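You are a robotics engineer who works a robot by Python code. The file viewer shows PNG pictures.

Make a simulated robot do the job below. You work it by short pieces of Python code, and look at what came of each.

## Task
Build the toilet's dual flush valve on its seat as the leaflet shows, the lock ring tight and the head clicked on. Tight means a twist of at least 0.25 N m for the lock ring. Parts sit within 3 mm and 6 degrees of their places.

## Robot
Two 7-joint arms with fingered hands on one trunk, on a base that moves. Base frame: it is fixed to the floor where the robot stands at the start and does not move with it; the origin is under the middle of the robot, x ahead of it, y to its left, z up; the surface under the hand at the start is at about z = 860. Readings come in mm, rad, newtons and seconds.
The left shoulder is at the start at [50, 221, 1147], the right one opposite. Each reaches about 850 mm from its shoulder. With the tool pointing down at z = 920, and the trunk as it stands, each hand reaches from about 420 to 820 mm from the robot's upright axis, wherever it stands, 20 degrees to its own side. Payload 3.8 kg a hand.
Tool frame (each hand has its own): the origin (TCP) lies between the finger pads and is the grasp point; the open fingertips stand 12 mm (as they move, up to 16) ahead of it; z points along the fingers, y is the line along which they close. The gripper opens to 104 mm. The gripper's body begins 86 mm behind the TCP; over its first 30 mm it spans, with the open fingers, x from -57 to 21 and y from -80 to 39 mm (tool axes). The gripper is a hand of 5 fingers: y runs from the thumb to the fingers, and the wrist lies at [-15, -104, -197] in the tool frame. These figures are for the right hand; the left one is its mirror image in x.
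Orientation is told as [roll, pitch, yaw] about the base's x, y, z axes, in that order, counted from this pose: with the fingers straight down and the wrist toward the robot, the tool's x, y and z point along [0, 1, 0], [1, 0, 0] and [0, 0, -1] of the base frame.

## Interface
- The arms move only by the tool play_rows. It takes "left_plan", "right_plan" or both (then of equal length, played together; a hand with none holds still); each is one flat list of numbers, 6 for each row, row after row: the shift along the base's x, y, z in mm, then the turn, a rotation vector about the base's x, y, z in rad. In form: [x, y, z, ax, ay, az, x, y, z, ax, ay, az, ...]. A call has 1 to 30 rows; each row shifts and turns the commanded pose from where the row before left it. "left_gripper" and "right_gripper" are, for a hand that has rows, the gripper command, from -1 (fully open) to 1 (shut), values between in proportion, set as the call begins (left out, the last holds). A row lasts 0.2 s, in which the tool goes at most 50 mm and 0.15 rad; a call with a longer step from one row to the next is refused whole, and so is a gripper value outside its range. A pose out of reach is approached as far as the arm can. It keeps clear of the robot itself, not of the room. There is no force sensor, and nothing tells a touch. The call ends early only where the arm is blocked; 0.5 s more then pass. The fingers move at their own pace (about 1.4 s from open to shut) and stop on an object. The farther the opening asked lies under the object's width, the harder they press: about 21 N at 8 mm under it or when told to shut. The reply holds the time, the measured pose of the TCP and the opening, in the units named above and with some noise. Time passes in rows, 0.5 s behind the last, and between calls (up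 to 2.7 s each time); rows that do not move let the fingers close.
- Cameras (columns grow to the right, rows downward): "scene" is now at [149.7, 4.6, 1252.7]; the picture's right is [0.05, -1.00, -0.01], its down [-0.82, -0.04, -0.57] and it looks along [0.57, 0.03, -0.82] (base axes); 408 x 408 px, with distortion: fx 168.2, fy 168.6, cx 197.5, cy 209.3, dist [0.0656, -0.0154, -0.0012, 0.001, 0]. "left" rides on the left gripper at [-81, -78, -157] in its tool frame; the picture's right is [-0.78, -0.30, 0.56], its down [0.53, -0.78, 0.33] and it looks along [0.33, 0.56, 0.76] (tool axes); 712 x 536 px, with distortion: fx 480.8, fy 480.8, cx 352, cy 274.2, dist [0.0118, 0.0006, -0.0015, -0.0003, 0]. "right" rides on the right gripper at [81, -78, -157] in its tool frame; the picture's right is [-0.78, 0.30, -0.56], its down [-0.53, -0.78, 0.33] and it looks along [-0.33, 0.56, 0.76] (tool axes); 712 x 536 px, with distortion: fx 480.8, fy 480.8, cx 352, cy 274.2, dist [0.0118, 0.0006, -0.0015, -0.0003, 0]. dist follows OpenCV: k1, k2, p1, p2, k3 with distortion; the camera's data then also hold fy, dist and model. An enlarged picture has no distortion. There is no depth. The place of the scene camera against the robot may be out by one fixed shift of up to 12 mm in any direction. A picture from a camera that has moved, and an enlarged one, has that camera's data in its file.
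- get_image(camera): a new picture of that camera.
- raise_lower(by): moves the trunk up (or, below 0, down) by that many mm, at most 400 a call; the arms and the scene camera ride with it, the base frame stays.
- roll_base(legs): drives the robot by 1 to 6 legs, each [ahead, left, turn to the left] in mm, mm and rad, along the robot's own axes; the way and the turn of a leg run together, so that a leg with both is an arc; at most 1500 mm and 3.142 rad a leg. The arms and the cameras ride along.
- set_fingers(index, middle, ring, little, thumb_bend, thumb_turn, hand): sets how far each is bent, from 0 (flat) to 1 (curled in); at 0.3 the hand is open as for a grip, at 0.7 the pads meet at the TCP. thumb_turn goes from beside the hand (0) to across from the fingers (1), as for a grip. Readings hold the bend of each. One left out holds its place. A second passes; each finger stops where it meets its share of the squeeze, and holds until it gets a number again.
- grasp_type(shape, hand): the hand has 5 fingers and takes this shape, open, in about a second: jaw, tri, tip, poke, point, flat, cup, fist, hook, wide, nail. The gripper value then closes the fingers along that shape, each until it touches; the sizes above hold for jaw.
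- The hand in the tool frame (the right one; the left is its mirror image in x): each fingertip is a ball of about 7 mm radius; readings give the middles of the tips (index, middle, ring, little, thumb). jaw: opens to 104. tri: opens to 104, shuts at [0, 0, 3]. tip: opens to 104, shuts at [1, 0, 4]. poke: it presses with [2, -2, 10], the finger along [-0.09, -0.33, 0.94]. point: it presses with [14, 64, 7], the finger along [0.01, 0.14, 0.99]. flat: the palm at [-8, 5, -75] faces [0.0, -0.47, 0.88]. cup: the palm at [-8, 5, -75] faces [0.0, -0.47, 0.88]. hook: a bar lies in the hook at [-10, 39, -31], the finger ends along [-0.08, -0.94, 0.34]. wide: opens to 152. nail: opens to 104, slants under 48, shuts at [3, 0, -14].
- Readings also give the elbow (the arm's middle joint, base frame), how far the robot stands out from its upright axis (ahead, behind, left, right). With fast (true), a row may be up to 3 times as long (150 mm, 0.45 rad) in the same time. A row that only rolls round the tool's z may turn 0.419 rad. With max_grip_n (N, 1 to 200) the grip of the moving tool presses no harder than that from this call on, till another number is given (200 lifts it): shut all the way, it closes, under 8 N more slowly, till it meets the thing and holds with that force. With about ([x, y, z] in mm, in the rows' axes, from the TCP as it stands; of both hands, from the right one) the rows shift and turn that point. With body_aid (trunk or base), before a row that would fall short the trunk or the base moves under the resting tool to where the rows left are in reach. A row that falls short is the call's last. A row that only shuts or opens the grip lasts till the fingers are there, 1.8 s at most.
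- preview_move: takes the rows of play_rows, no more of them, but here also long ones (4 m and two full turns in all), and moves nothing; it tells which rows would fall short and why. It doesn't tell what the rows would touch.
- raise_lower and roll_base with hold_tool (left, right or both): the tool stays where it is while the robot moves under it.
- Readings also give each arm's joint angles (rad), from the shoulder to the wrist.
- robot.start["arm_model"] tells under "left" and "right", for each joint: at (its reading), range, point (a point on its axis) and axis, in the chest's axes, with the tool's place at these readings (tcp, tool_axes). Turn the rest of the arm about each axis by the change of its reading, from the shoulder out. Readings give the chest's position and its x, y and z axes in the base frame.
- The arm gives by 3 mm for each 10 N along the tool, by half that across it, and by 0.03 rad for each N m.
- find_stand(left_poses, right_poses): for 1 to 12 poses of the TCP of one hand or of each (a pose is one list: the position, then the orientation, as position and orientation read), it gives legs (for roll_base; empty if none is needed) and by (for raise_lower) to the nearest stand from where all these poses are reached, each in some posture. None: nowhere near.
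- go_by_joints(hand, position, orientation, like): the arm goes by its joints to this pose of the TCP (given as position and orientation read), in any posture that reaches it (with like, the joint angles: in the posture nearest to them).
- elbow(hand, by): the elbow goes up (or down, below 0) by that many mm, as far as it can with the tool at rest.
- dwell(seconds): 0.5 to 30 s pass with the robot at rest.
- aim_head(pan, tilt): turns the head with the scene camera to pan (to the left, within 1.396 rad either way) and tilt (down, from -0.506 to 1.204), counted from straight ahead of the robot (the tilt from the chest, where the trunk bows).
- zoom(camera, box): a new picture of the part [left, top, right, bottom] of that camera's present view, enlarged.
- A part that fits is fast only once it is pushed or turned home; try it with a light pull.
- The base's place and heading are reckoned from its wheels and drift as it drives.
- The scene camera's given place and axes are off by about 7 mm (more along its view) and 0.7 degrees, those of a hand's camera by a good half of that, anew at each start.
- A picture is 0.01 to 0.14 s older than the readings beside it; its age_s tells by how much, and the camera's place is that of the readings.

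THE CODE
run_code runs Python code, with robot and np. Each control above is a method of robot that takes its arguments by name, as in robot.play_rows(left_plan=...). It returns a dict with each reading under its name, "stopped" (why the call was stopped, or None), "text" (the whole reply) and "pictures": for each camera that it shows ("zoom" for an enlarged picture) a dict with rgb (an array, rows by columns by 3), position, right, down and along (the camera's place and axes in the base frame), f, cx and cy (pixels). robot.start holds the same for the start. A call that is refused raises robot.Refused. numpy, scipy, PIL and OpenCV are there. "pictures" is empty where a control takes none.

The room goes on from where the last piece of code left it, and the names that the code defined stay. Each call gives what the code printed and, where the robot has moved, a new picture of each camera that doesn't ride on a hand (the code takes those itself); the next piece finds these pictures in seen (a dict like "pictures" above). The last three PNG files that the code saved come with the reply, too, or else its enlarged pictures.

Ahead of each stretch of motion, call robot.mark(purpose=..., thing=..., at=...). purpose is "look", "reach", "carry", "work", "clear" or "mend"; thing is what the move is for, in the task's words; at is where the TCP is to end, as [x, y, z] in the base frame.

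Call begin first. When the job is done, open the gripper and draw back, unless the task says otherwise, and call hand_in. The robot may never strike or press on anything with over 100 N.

Request:
begin()

```text
The code runs in /workdir/runs/start0.
clock: 0.0
left_position: [473.4, 241.7, 1162.1]
left_orientation: [0.001, 0.0, -0.001]
left_opening: 103.6
left_shape: jaw
left_bend: [0.3, 0.3, 0.3, 0.3, 0.3, 0.97]
left_fingertips: [[-5.7, 57.9, 3.2], [11.0, 59.0, 4.4], [28.2, 59.7, -0.1], [43.1, 57.1, -19.1], [-0.6, -58.9, 1.5]]
left_joint angles: [1.395, 0.86, -0.476, 2.002, 1.122, -2.011, 0.709]
left_elbow: [248.1, 433.7, 1110.0]
right_position: [574.7, -227.6, 1171.8]
right_orientation: [-0.002, -0.001, -0.001]
right_opening: 103.9
right_shape: jaw
right_bend: [0.3, 0.3, 0.3, 0.3, 0.3, 0.97]
right_fingertips: [[4.8, 56.9, 2.8], [-10.9, 59.7, 4.3], [-28.3, 58.6, -0.4], [-43.5, 56.7, -19.1], [0.2, -58.8, 2.6]]
right_joint angles: [1.429, 0.49, -0.407, 1.604, 0.7, -2.009, 0.414]
right_elbow: [311.1, -350.2, 1103.0]
trunk travel left (down, up): [-225.0, 231.0]
robot x, y, heading: [-1.6, -1.8, -0.004]
stands out: [650.0, 319.0, 514.0, 423.0]
chest position: [10.5, 0.3, 1151.6]
chest axes: [[0.99, 0.0, -0.1411], [0.0, 1.0, 0.0], [0.1411, 0.0, 0.99]]
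head pan, tilt: [0.049, 0.826]
at 0 s; pictures: scene
```

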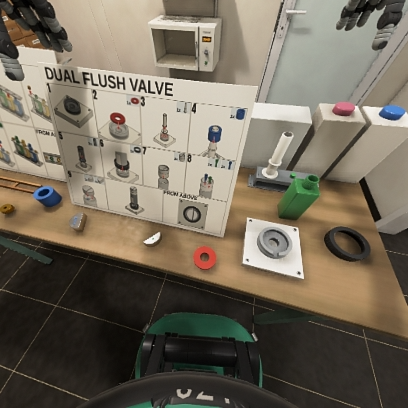

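```python
from PIL import Image
import cv2
print(robot.start.keys())
def save(p,name,scale=1):
    im=Image.fromarray(np.asarray(p['rgb']).astype(np.uint8))
    if scale!=1: im=im.resize((int(im.width*scale),int(im.height*scale)),Image.LANCZOS)
    im.save(name)
r=robot.zoom(camera='scene',box=[40,60,260,240])
p=r['pictures']['zoom']; print({k:v for k,v in p.items() if k!='rgb'}, p['rgb'].shape); save(p,'a.png')
r=robot.zoom(camera='scene',box=[225,90,408,290])
p=r['pictures']['zoom']; save(p,'b.png')
r=robot.zoom(camera='scene',box=[0,130,230,290])
p=r['pictures']['zoom']; save(p,'c.png')
print(r['text'])
```

```text
dict_keys(['stopped', 'text', 'clock', 'left_position', 'left_orientation', 'left_opening', 'left_shape', 'left_bend', 'left_fingertips', 'left_joint angles', 'left_elbow', 'right_position', 'right_orientation', 'right_opening', 'right_shape', 'right_bend', 'right_fingertips', 'right_joint angles', 'right_elbow', 'trunk travel left (down, up)', 'robot x, y, heading', 'stands out', 'chest position', 'chest axes', 'head pan, tilt', 'pictures', 'arm_model'])
{'position': array([ 149.7,    4.6, 1252.7]), 'right': array([ 0.048 , -0.9988, -0.0068]), 'down': array([-0.8221, -0.0356, -0.5683]), 'along': array([ 0.5673,  0.0329, -0.8228]), 'f': 322.0, 'cx': 289.6, 'cy': 311.2, 'age_s': 0.021} (408, 408, 3)
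1.86 times; it has an f, cx and cy of its own
at 0 s; pictures: a.png, b.png, c.png
```

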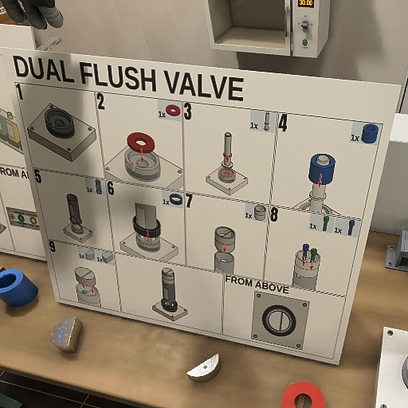

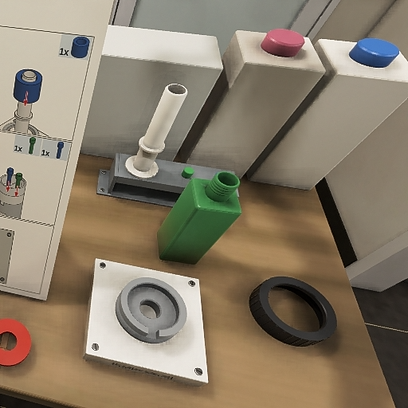

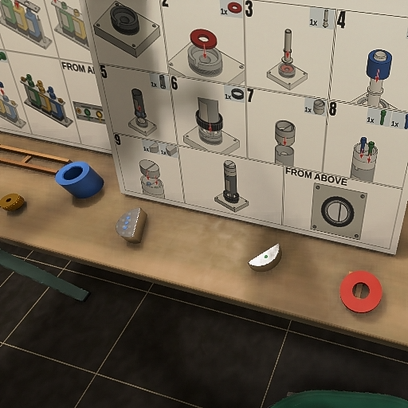

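```python
def Z(box,cam='scene'):
    r=robot.zoom(camera=cam,box=[int(b) for b in box]); return r['pictures']['zoom']
def montage(ps,name,cols=3,scale=1):
    ims=[np.asarray(p['rgb'] if isinstance(p,dict) else p).astype(np.uint8) for p in ps]
    h=max(i.shape[0] for i in ims); w=max(i.shape[1] for i in ims)
    rows=(len(ims)+cols-1)//cols
    M=np.zeros((rows*h,cols*w,3),np.uint8)
    for k,i in enumerate(ims):
        M[(k//cols)*h:(k//cols)*h+i.shape[0],(k%cols)*w:(k%cols)*w+i.shape[1]]=i
    im=Image.fromarray(M)
    if scale!=1: im=im.resize((int(im.width*scale),int(im.height*scale)),Image.LANCZOS)
    im.save(name)
def box(cx,cy,s): return [cx-s/2,cy-s/2,cx+s/2,cy+s/2]
montage([Z(box(72,108,60)),Z(box(118,120,60)),Z(box(165,125,60)),Z(box(215,130,64))],'a.png',2,1.4)
montage([Z(box(82,155,56)),Z(box(122,162,56)),Z(box(165,168,56)),Z(box(210,178,56))],'b.png',2,1.4)
montage([Z(box(90,190,50)),Z(box(134,198,56)),Z(box(188,210,60))],'c.png',2,1.4)
```

```text
at 0 s; pictures: a.png, b.png, c.png
```

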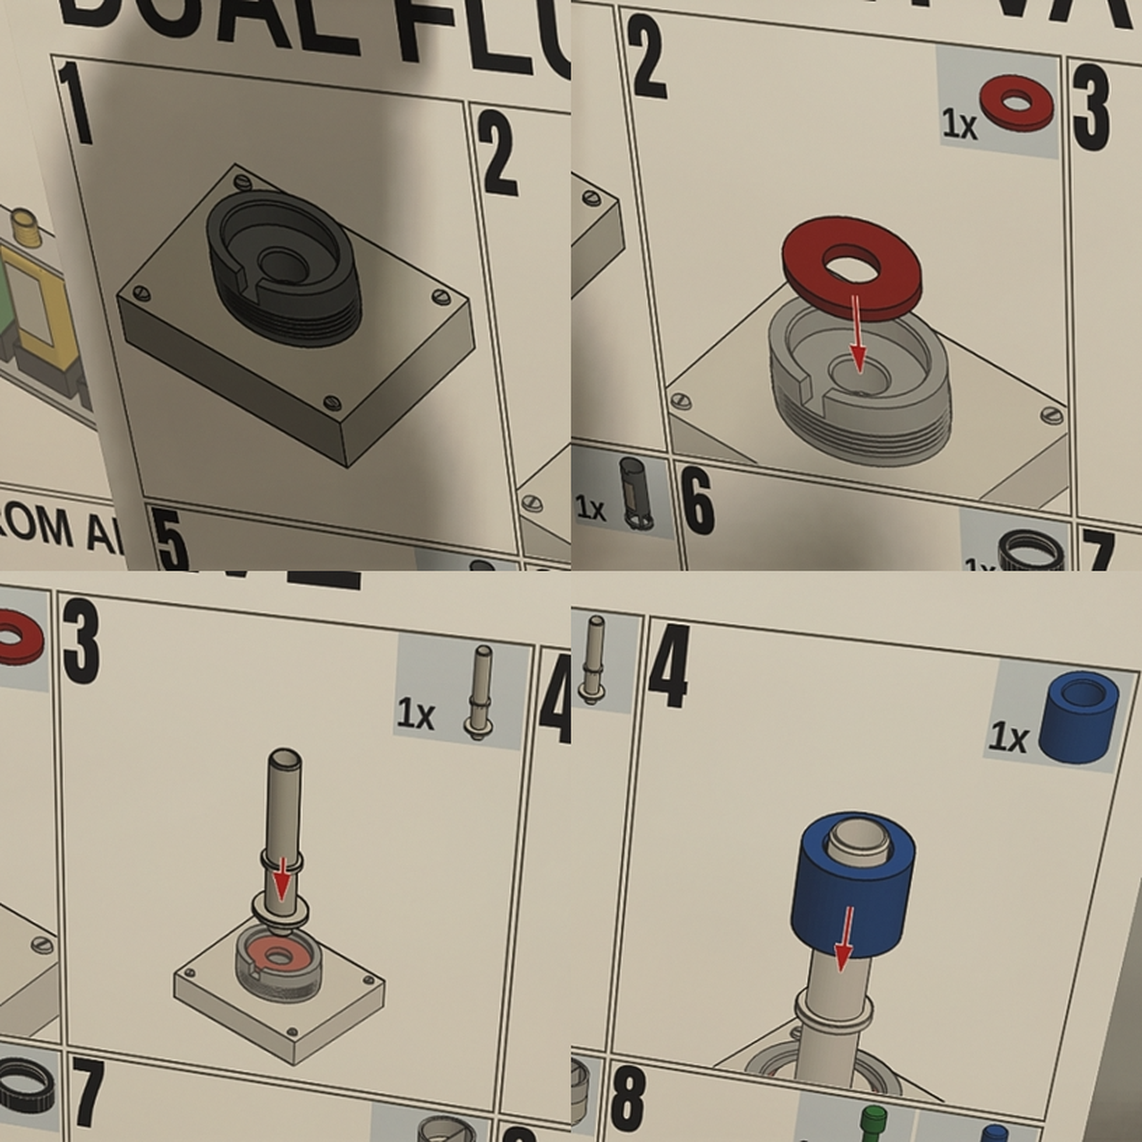

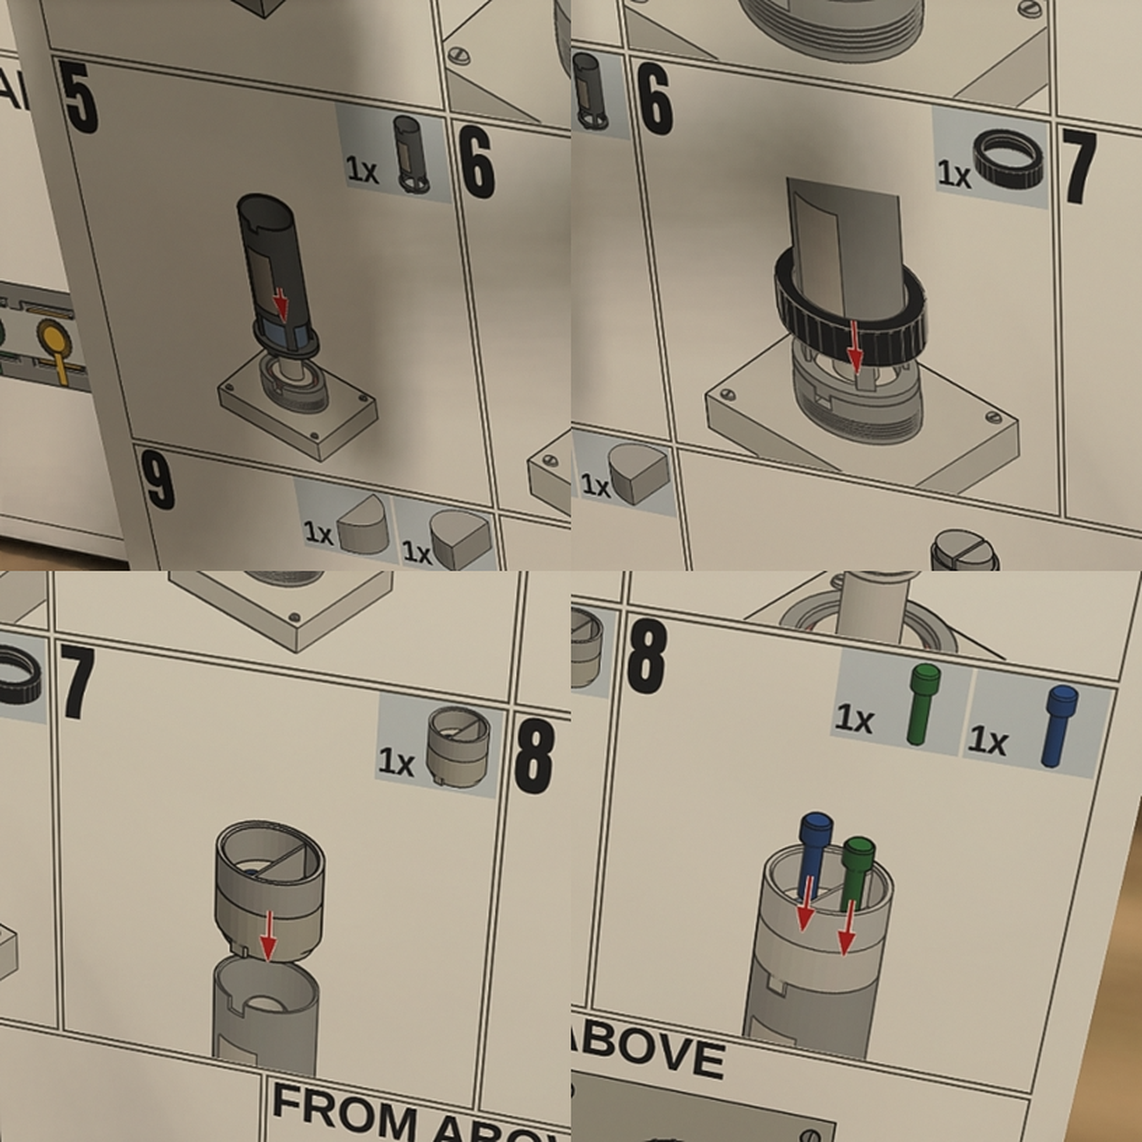

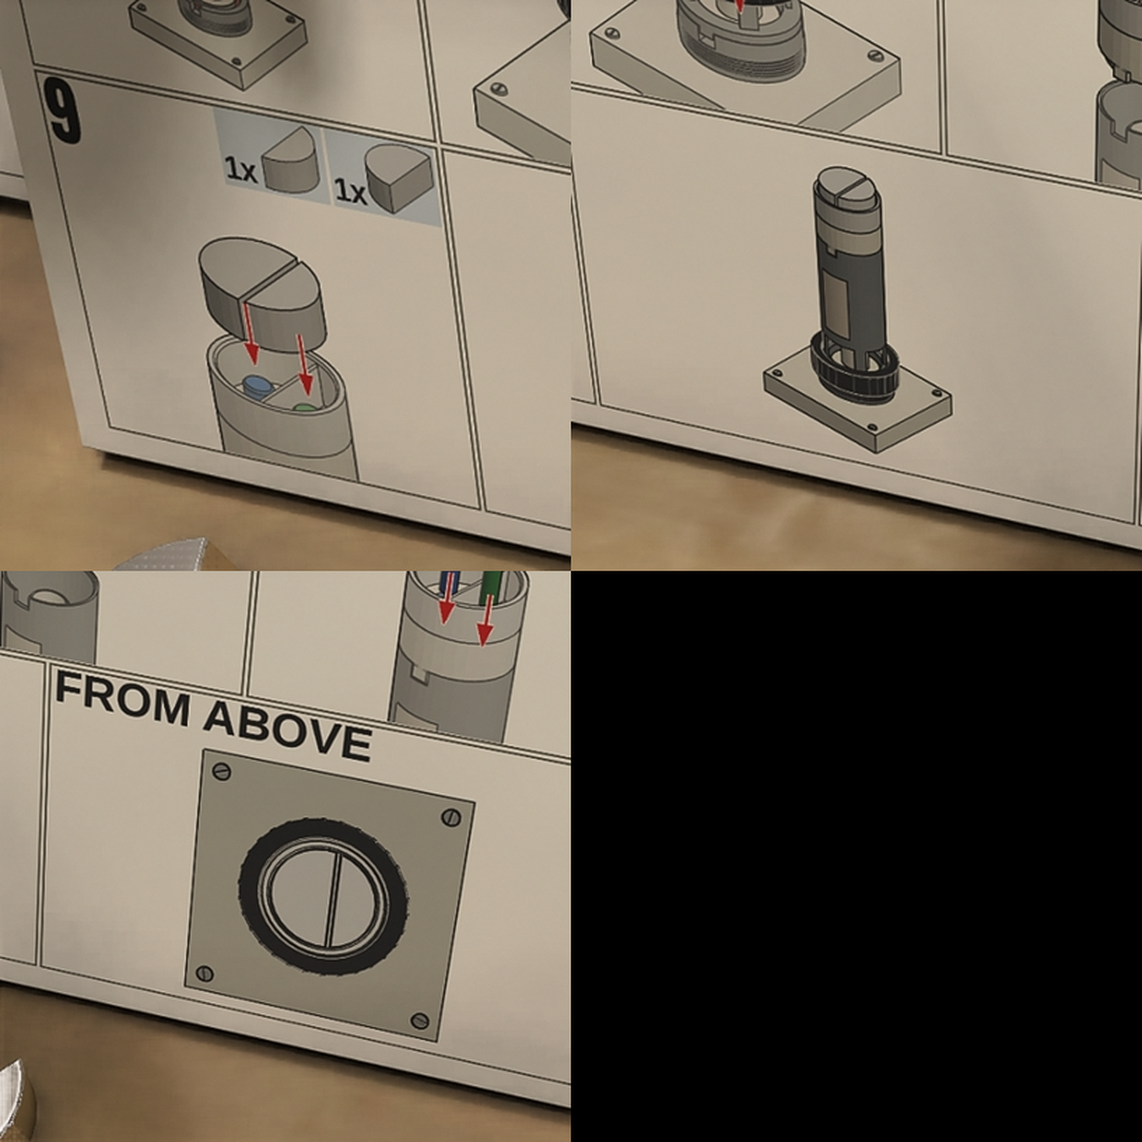

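```python
def G(cam):
    r=robot.get_image(camera=cam); return r['pictures'][cam]
pl=G('left'); pr=G('right'); ps=G('scene')
save(pl,'a.png',1.5); save(pr,'b.png',1.5); save(ps,'c.png',2.5)
for p in (pl,pr,ps): print({k:v for k,v in p.items() if k!='rgb'})
import json
print(robot.start['arm_model'])
```

```text
{'position': array([ 396.9,  159. , 1320.2]), 'right': array([-0.2953, -0.7765, -0.5565]), 'down': array([-0.7762,  0.5346, -0.334 ]), 'along': array([ 0.557 ,  0.3334, -0.7607]), 'f': 480.8, 'cx': 352.0, 'cy': 274.2, 'fy': 480.8, 'dist': array([ 0.0118,  0.0006, -0.0015, -0.0003,  0.    ]), 'model': 'radial', 'age_s': 0.021}
{'position': array([ 495.3, -147.4, 1327.9]), 'right': array([ 0.2989, -0.776 ,  0.5555]), 'down': array([-0.7764, -0.5361, -0.3313]), 'along': array([ 0.5549, -0.3322, -0.7628]), 'f': 480.8, 'cx': 352.0, 'cy': 274.2, 'fy': 480.8, 'dist': array([ 0.0118,  0.0006, -0.0015, -0.0003,  0.    ]), 'model': 'radial', 'age_s': 0.051}
{'position': array([ 149.7,    4.6, 1252.7]), 'right': array([ 0.048 , -0.9988, -0.0068]), 'down': array([-0.8221, -0.0356, -0.5683]), 'along': array([ 0.5673,  0.0329, -0.8228]), 'f': 168.2, 'cx': 197.5, 'cy': 209.3, 'fy': 168.6, 'dist': array([ 0.0656, -0.0154, -0.0012,  0.001 ,  0.    ]), 'model': 'radial', 'age_s': 0.021}
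{'left': {'at': [1.39539, 0.86062, -0.477, 2.00224, 1.12155, -2.0101, 0.70878], 'range': [[-1.15192, 2.96706], [-0.40143, 2.56563], [-2.56563, 2.56563], [0.03491, 2.51327], [-2.86234, 2.86234], [-2.00713, 2.00713], [-3.00197, 3.00197]], 'point': [[39.6, 152.1, 0.2], [39.6, 221.1, 0.2], [95.9, 287.5, -9.7], [241.8, 433.7, -8.9], [284.5, 388.5, 80.8], [325.4, 257.1, 256.3], [364.4, 257.1, 217.5]], 'axis': [[0.0, -1.0, 0.0], [0.1742, 0.0, 0.9847], [-0.642, -0.7583, 0.1136], [0.5834, -0.5792, -0.5694], [-0.1835, 0.589, -0.787], [-0.4594, -0.7592, -0.4611], [-0.7086, 0.0002, 0.7057]], 'slides': [False, False, False, False, False, False, False], 'tcp': [456.6, 242.1, 75.8], 'tool_axes': [[0.0001, 1.0, -0.0002], [0.99, -0.0001, 0.1412], [0.1412, -0.0002, -0.99]]}, 'right': {'at': [1.4303, 0.49114, -0.40649, 1.60326, 0.70058, -2.00922, 0.41347], 'range': [[-1.15192, 2.96706], [-0.40143, 2.56563], [-2.56563, 2.56563], [0.03491, 2.51327], [-2.86234, 2.86234], [-2.00713, 2.00713], [-3.00197, 3.00197]], 'point': [[39.6, -152.1, 0.2], [39.6, -221.1, 0.2], [116.1, -262.4, -10.6], [303.9, -348.5, -9.7], [359.8, -324.0, 80.6], [423.3, -242.9, 278.5], [462.3, -242.9, 239.6]], 'axis': [[0.0, -1.0, 0.0], [-0.1398, 0.0, -0.9902], [0.8731, -0.4716, -0.1233], [-0.3737, -0.81, 0.452], [0.2845, 0.3637, 0.887], [0.2835, -0.9158, 0.2846], [0.7084, 0.0, -0.7058]], 'slides': [False, False, False, False, False, False, False], 'tcp': [554.5, -227.9, 97.9], 'tool_axes': [[0.0001, 1.0, 0.0001], [0.99, -0.0001, 0.141], [0.141, 0.0001, -0.99]]}}
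at 0 s; pictures: a.png, b.png, c.png
```

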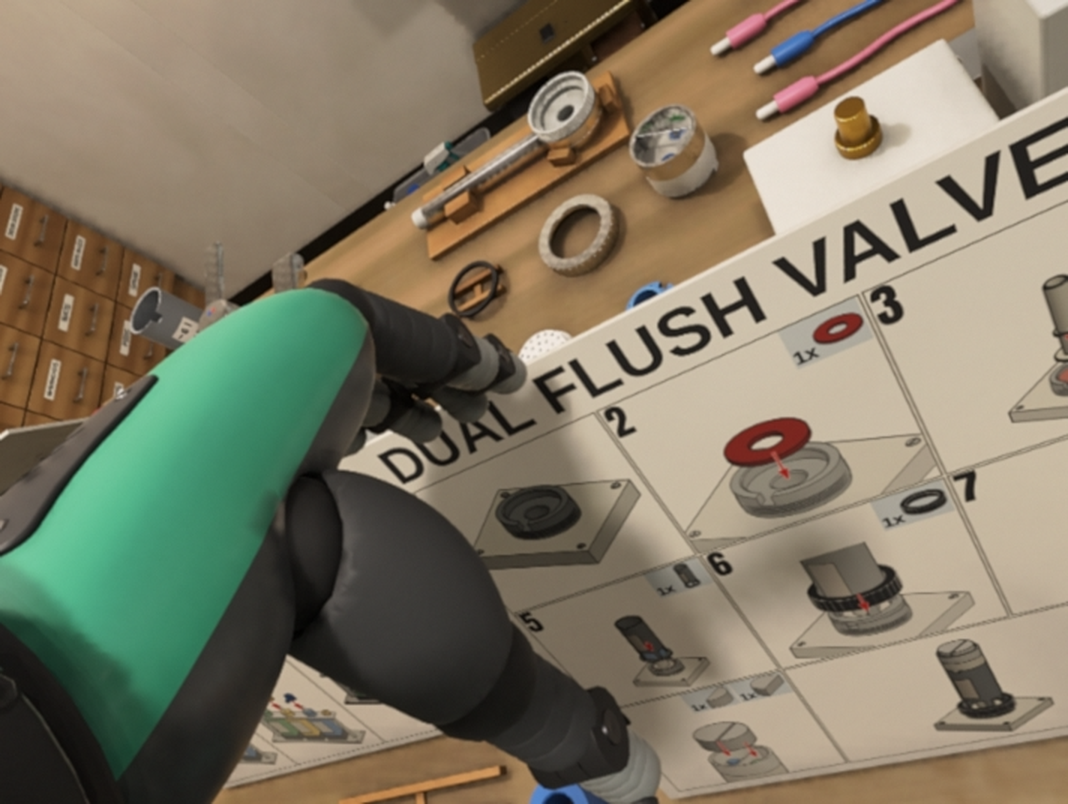

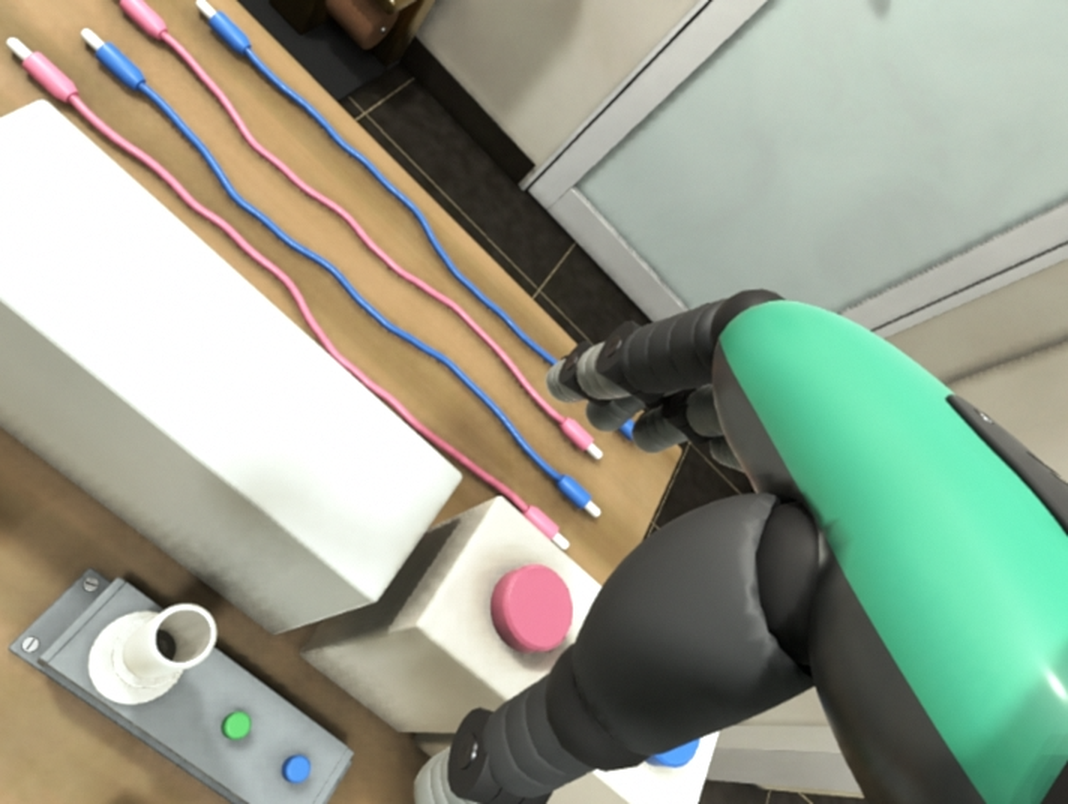

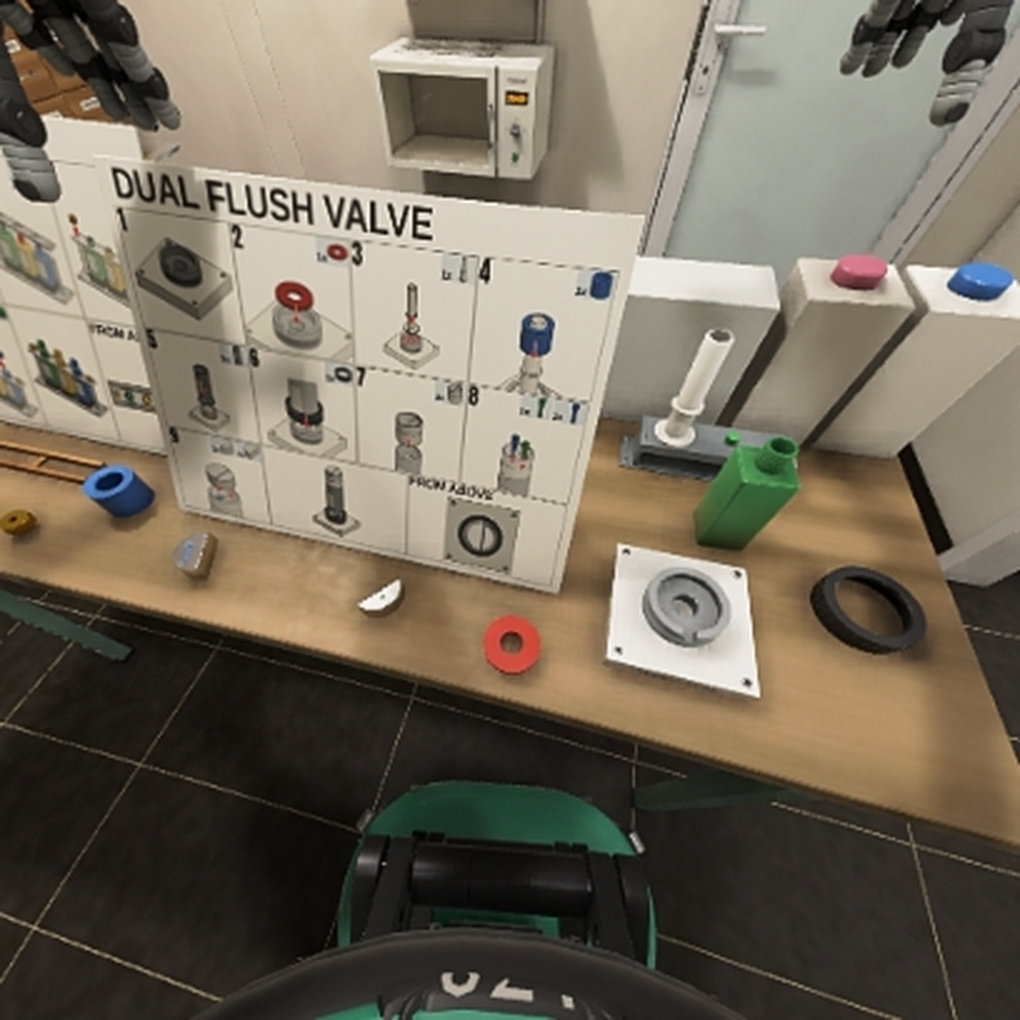

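```python
a=Z([400,40,520,150],'left'); b=Z([60,140,230,270],'left'); c=Z([250,20,520,260],'left')
save(a,'a.png',1.3); save(b,'b.png',1.3); save(c,'c.png',1.5)
print(a['rgb'].shape)
```

```text
(539, 712, 3)
at 0 s; pictures: a.png, b.png, c.png
```

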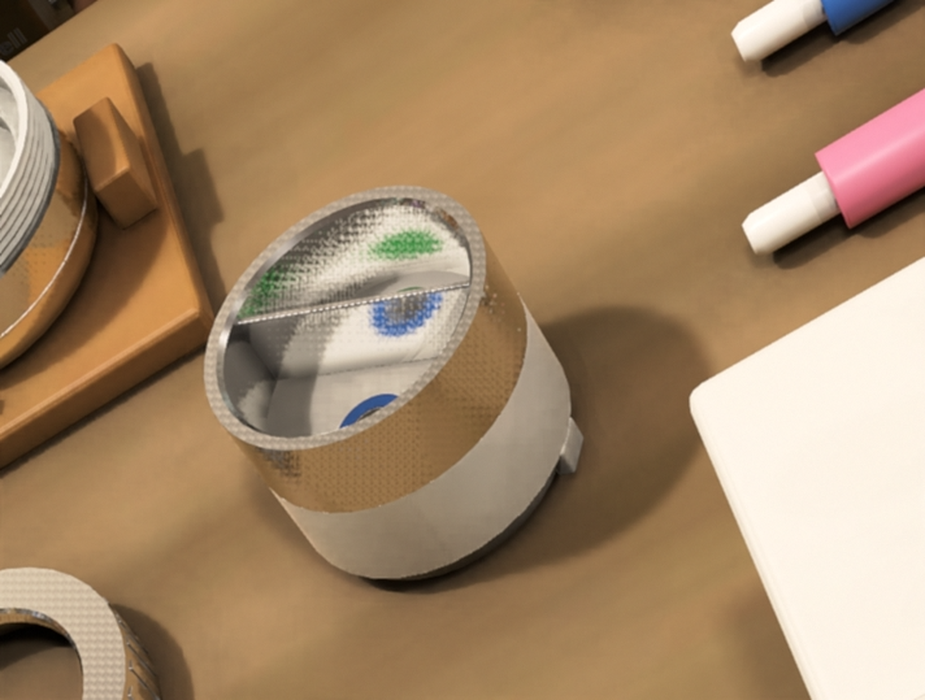

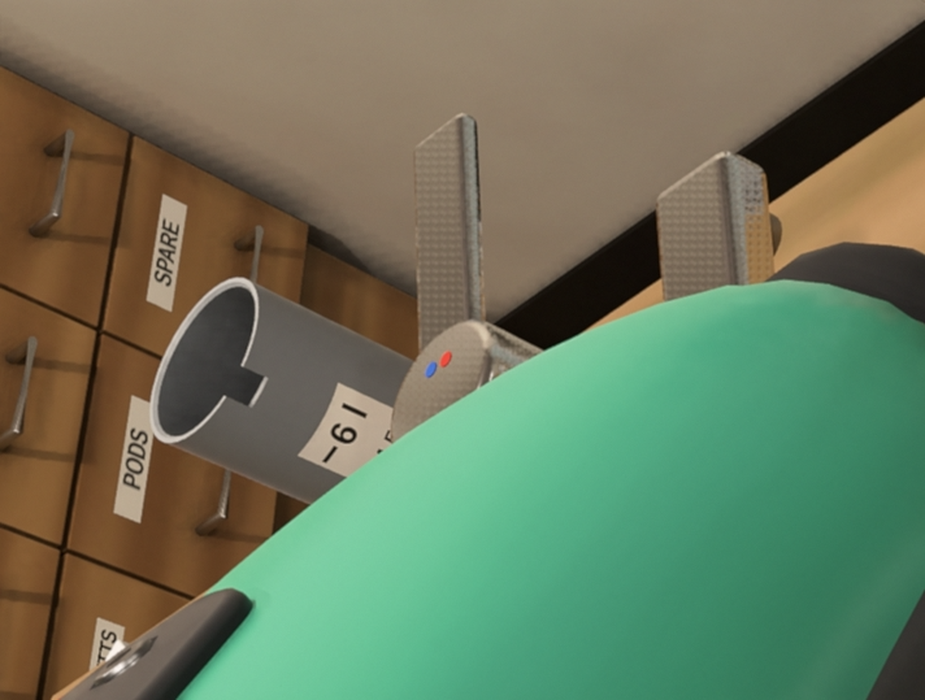

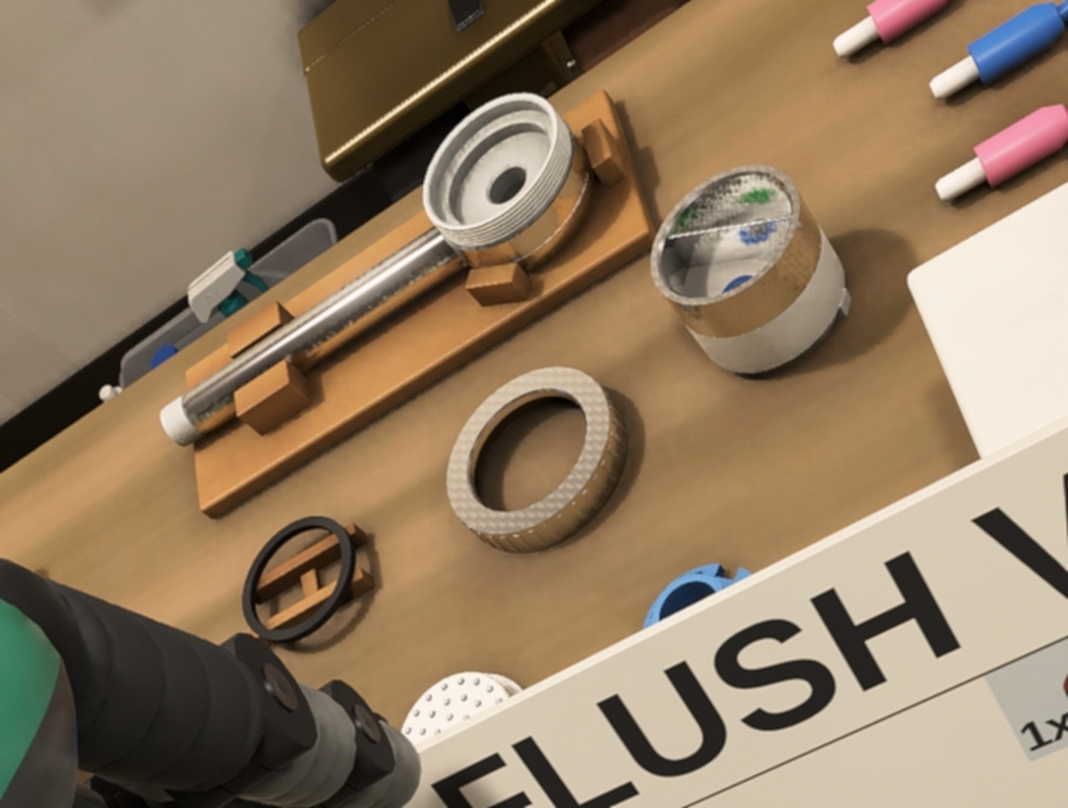

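```python
def ray(p,u,v):
    if 'dist' in p and p['dist'] is not None:
        K=np.array([[p['f'],0,p['cx']],[0,p.get('fy',p['f']),p['cy']],[0,0,1.]])
        x,y=cv2.undistortPointsIter(np.array([[[u,v]]],float),K,np.array(p['dist'],float),None,None,(3,50,1e-9))[0,0]
    else:
        x=(u-p['cx'])/p['f']; y=(v-p['cy'])/p.get('fy',p['f'])
    d=np.array(p['right'])*x+np.array(p['down'])*y+np.array(p['along'])
    return np.array(p['position'],float),d/np.linalg.norm(d)
def onz(p,u,v,z):
    o,d=ray(p,u,v); return o+d*(z-o[2])/d[2]
def proj(p,P):
    P=np.atleast_2d(P)-np.array(p['position'])
    M=np.array([p['right'],p['down'],p['along']]).T
    q=np.linalg.solve(M,P.T).T
    x=q[:,0]/q[:,2]; y=q[:,1]/q[:,2]
    if 'dist' in p and p['dist'] is not None:
        k1,k2,p1,p2,k3=p['dist']; r2=x*x+y*y; s=1+k1*r2+k2*r2*r2+k3*r2**3
        x,y=x*s+2*p1*x*y+p2*(r2+2*x*x), y*s+p1*(r2+2*y*y)+2*p2*x*y
    return np.stack([x*p['f']+p['cx'],y*p.get('fy',p['f'])+p['cy']],1)
def tri(obs):
    A=np.zeros((3,3)); b=np.zeros(3)
    rs=[ray(*o) for o in obs]
    for o,d in rs:
        M=np.eye(3)-np.outer(d,d); A+=M; b+=M@o
    P=np.linalg.solve(A,b)
    return P,[round(float(np.linalg.norm(np.cross(P-o,d))),1) for o,d in rs]
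np.set_printoptions(precision=1,suppress=True)
ps0,pl0,pr0=ps,pl,pr
for n,(u,v,z) in dict(seal=(512,644,865),seat=(686,606,905),ring=(868,608,880),tubetop=(719,338,1030),tubebase=(676,433,895),float=(112,482,895),bL=(195,553,875),bS=(381,597,875),bottle=(782,447,990),
   leafR=(558,592,860),leafL=(182,510,860),edge1=(0,578,860),edge2=(1020,840,860),edge3=(897,458,860)).items():
    print(n,onz(ps0,u/2.5,v/2.5,z))
print('head',onz(pl0,675/1.5,155/1.5,885))
print('tubetop',tri([(ps0,719/2.5,338/2.5),(pr0,186/1.5,634/1.5)]))
print('green',tri([(ps0,733/2.5,438/2.5),(pr0,236/1.5,725/1.5)]))
print('pink',tri([(ps0,860/2.5,268/2.5),(pr0,533/1.5,608/1.5)]))
print('leaf corner BL',tri([(ps0,182/2.5,510/2.5),(pl0,665/1.5,800/1.5)]))
print('leaf corner TL',tri([(ps0,95/2.5,158/2.5),(pl0,340/1.5,465/1.5)]))
robot.mark(purpose='look',thing='the valve parts on the left of the table',at=[473,242,1162])
r=robot.aim_head(pan=0.95,tilt=0.6)
print(r['text'])
ps1=G('scene'); save(ps1,'a.png',2.5)
```

```text
seal [281.5  -3.4 865. ]
seat [ 309.3 -152.7  905. ]
ring [ 327.9 -323.4  880. ]
tubetop [ 509.5 -175.3 1030. ]
tubebase [ 535.2 -190.8  895. ]
float [431.6 430.2 895. ]
bL [359.8 322.7 875. ]
bS [318.6 125.  875. ]
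bottle [ 418.  -221.2  990. ]
leafR [338.7 -49.  860. ]
leafL [423.  374.5 860. ]
edge1 [332.1 510.2 860. ]
edge2 [ 163.7 -365.1  860. ]
edge3 [ 535.2 -456.7  860. ]
head [841.5 151.1 885. ]
tubetop (array([ 542.8, -187.7, 1010.2]), [3.8, 3.8])
green (array([ 530.3, -248.7,  894.6]), [5.2, 5.2])
pink (array([ 611.4, -318.8, 1037.2]), [5.8, 5.8])
leaf corner BL (array([430.9, 376.2, 851.9]), [5.7, 5.7])
leaf corner TL (array([ 568. ,  334.7, 1128.4]), [3.5, 3.5])
clock: 1.6
left_position: [473.3, 241.6, 1162.1]
left_orientation: [0.001, 0.0, -0.001]
left_opening: 103.6
left_shape: jaw
left_bend: [0.3, 0.3, 0.3, 0.3, 0.3, 0.97]
left_fingertips: [[-5.7, 57.9, 3.2], [11.0, 59.0, 4.4], [28.2, 59.7, -0.1], [43.1, 57.1, -19.1], [-0.6, -58.9, 1.5]]
left_joint angles: [1.396, 0.86, -0.476, 2.002, 1.122, -2.011, 0.709]
left_elbow: [248.1, 433.7, 1110.0]
right_position: [574.7, -227.6, 1171.8]
right_orientation: [-0.002, -0.001, -0.001]
right_opening: 103.9
right_shape: jaw
right_bend: [0.3, 0.3, 0.3, 0.3, 0.3, 0.97]
right_fingertips: [[4.8, 56.9, 2.8], [-10.9, 59.7, 4.3], [-28.3, 58.6, -0.4], [-43.5, 56.7, -19.1], [0.2, -58.8, 2.6]]
right_joint angles: [1.429, 0.49, -0.407, 1.604, 0.7, -2.009, 0.414]
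right_elbow: [311.1, -350.2, 1103.0]
trunk travel left (down, up): [-225.0, 231.0]
robot x, y, heading: [-1.6, -1.8, -0.004]
stands out: [650.0, 319.0, 514.0, 423.0]
chest position: [10.4, 0.3, 1151.6]
chest axes: [[0.99, 0.0, -0.1411], [0.0, 1.0, 0.0], [0.1411, 0.0, 0.99]]
head pan, tilt: [0.948, 0.602]
at 2 s; pictures: scene, a.png
```

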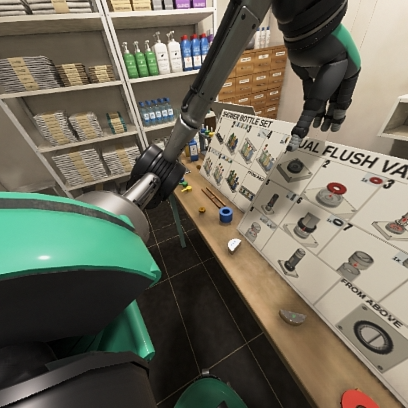

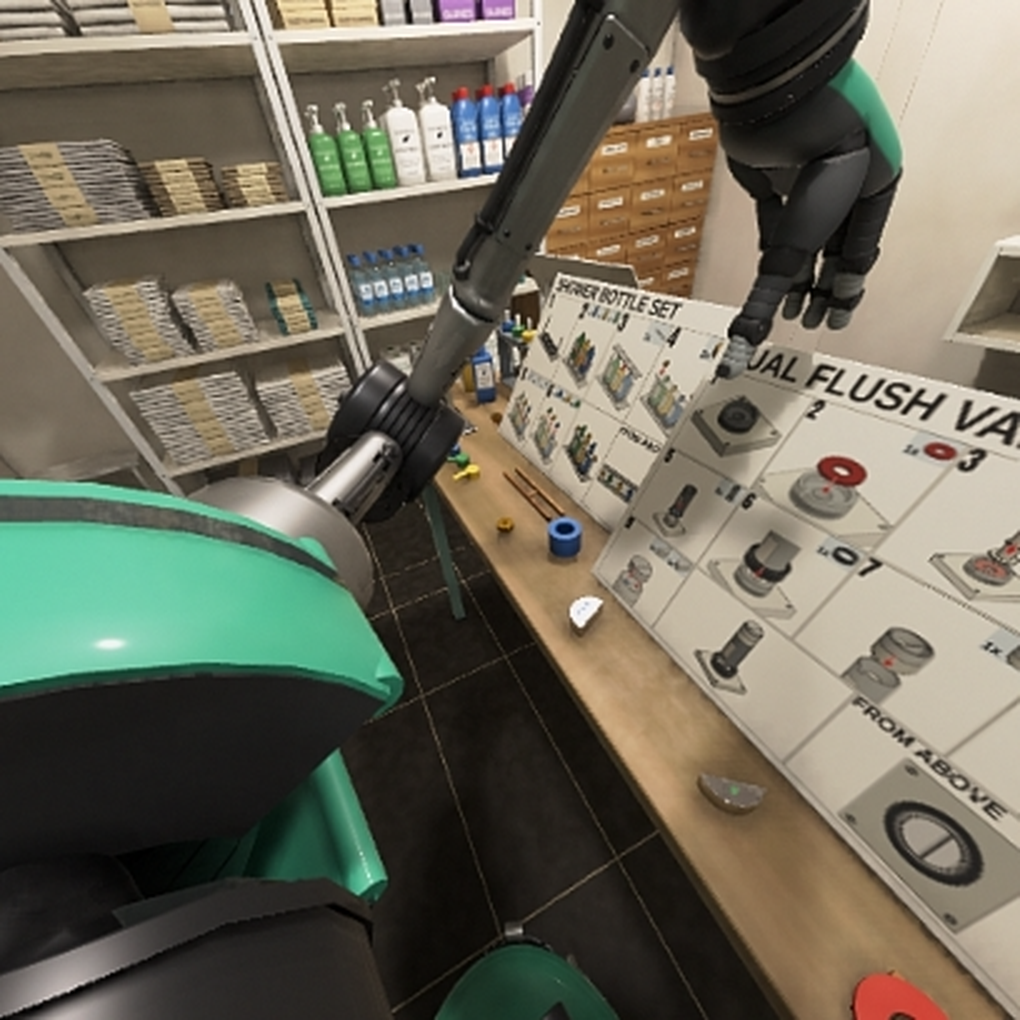

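```python
for z in (1000,1020,1040): print('housing top',onz(pl0,149/1.5,311/1.5,z))
print('far edge',onz(pl0,300/1.5,265/1.5,860),onz(pl0,680/1.5,5/1.5,860),onz(pr0,230/1.5,0/1.5,860),onz(pr0,682/1.5,445/1.5,860))
print('wall floor',onz(pl0,320/1.5,245/1.5,0),onz(pl0,470/1.5,135/1.5,0),onz(pr0,420/1.5,45/1.5,0),onz(pr0,660/1.5,290/1.5,0))
print('near edge',onz(ps1,440/2.5,480/2.5,860),onz(ps1,800/2.5,1015/2.5,860))
print('shelf',onz(ps1,190/2.5,500/2.5,0), 'leg',onz(ps1,460/2.5,617/2.5,0))
print('leaf2', onz(ps1,500/2.5,432/2.5,860),onz(ps1,605/2.5,528/2.5,860))
robot.mark(purpose='look',thing='the floor round the right end of the table',at=[575,-228,1172])
r=robot.aim_head(pan=-0.95,tilt=0.6)
ps2=G('scene'); save(ps2,'a.png',2.5)
```

```text
housing top [1016.   662.5 1000. ]
housing top [ 977.3  631.1 1020. ]
housing top [ 938.6  599.6 1040. ]
far edge [1114.3  577.   860. ] [1016.4   73.3  860. ] [1002.8   20.8  860. ] [ 908.4 -518.3  860. ]
wall floor [2464.2 1252.5    0. ] [2363.9  588.6    0. ] [2262.2  -41.5    0. ] [2117.7 -989.5    0. ]
near edge [387.1 705.1 860. ] [245.3  22.3 860. ]
shelf [-246.4 2871.9    0. ] leg [ 499.7 1079.8    0. ]
leaf2 [576.4 771.6 860. ] [500.2 406.1 860. ]
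at 4 s; pictures: scene, a.png
```

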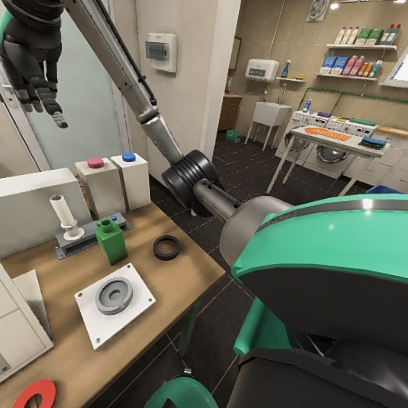

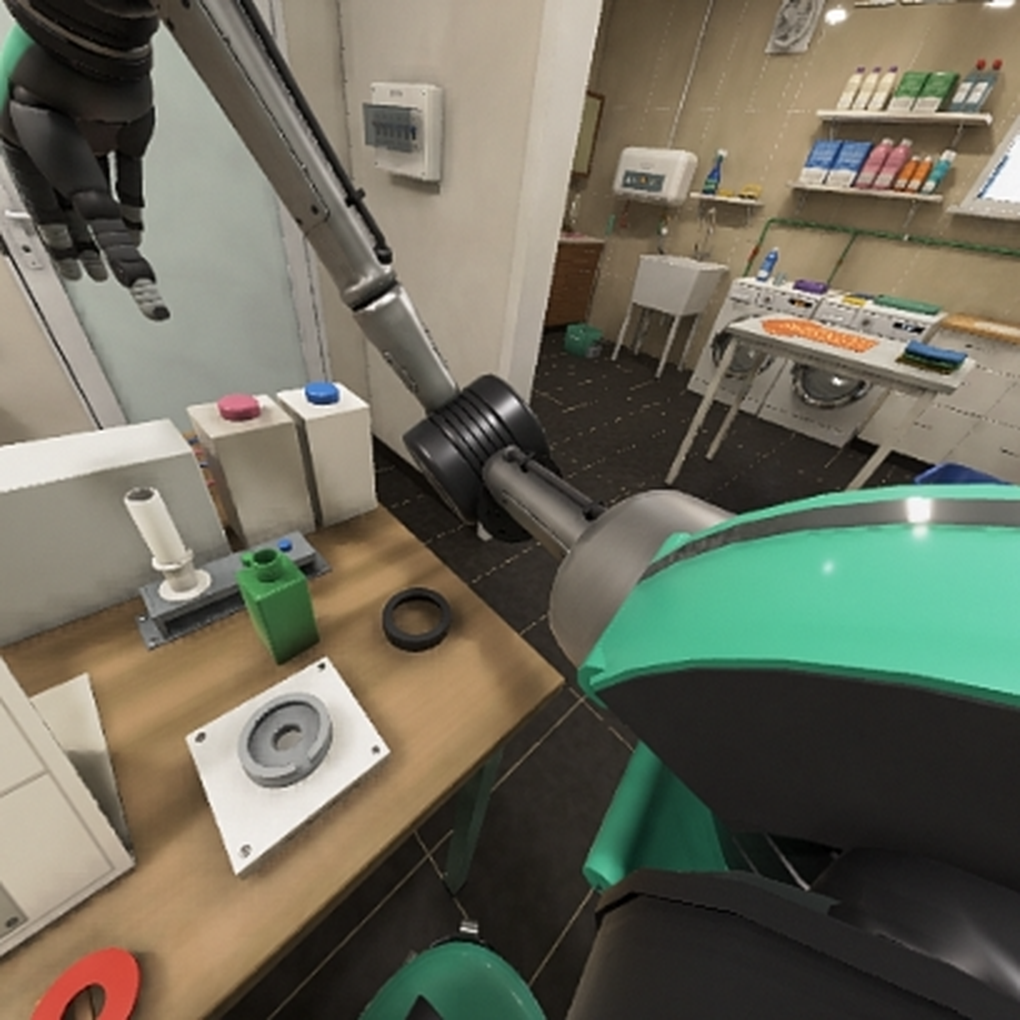

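```python
zs_seat2=Z(box(115,302,96)); zs_ring2=Z(box(167,247,68)); zs_tube2=Z(box(90,228,96)); 
save(zs_seat2,'a.png',2.4); save(zs_ring2,'b.png',2.4); save(zs_tube2,'c.png',2.4)
print('pillar',onz(ps2,500/2.5,545/2.5,0),onz(ps2,380/2.5,440/2.5,0),onz(ps2,528/2.5,400/2.5,0))
print('table corner',onz(ps2,565/2.5,682/2.5,860), 'leg',onz(ps2,455/2.5,890/2.5,0))
print('other table',onz(ps2,670/2.5,483/2.5,0))
print({k:v for k,v in ps2.items() if k!='rgb'})
```

```text
pillar [  815.3 -1343.8     0. ] [ 1882.5 -1606.      0. ] [ 1609.6 -2840.4     0. ]
table corner [ 166.2 -364.3  860. ] leg [ 217.  -315.9    0. ]
other table [  385.1 -2489.6     0. ]
{'position': array([ 121.3,  -85.2, 1279.3]), 'right': array([-0.8, -0.6,  0.1]), 'down': array([-0.4,  0.5, -0.8]), 'along': array([ 0.4, -0.7, -0.6]), 'f': 168.2, 'cx': 197.5, 'cy': 209.3, 'fy': 168.6, 'dist': array([ 0.1, -0. , -0. ,  0. ,  0. ]), 'model': 'radial', 'age_s': 0.03}
at 4 s; pictures: a.png, b.png, c.png
```

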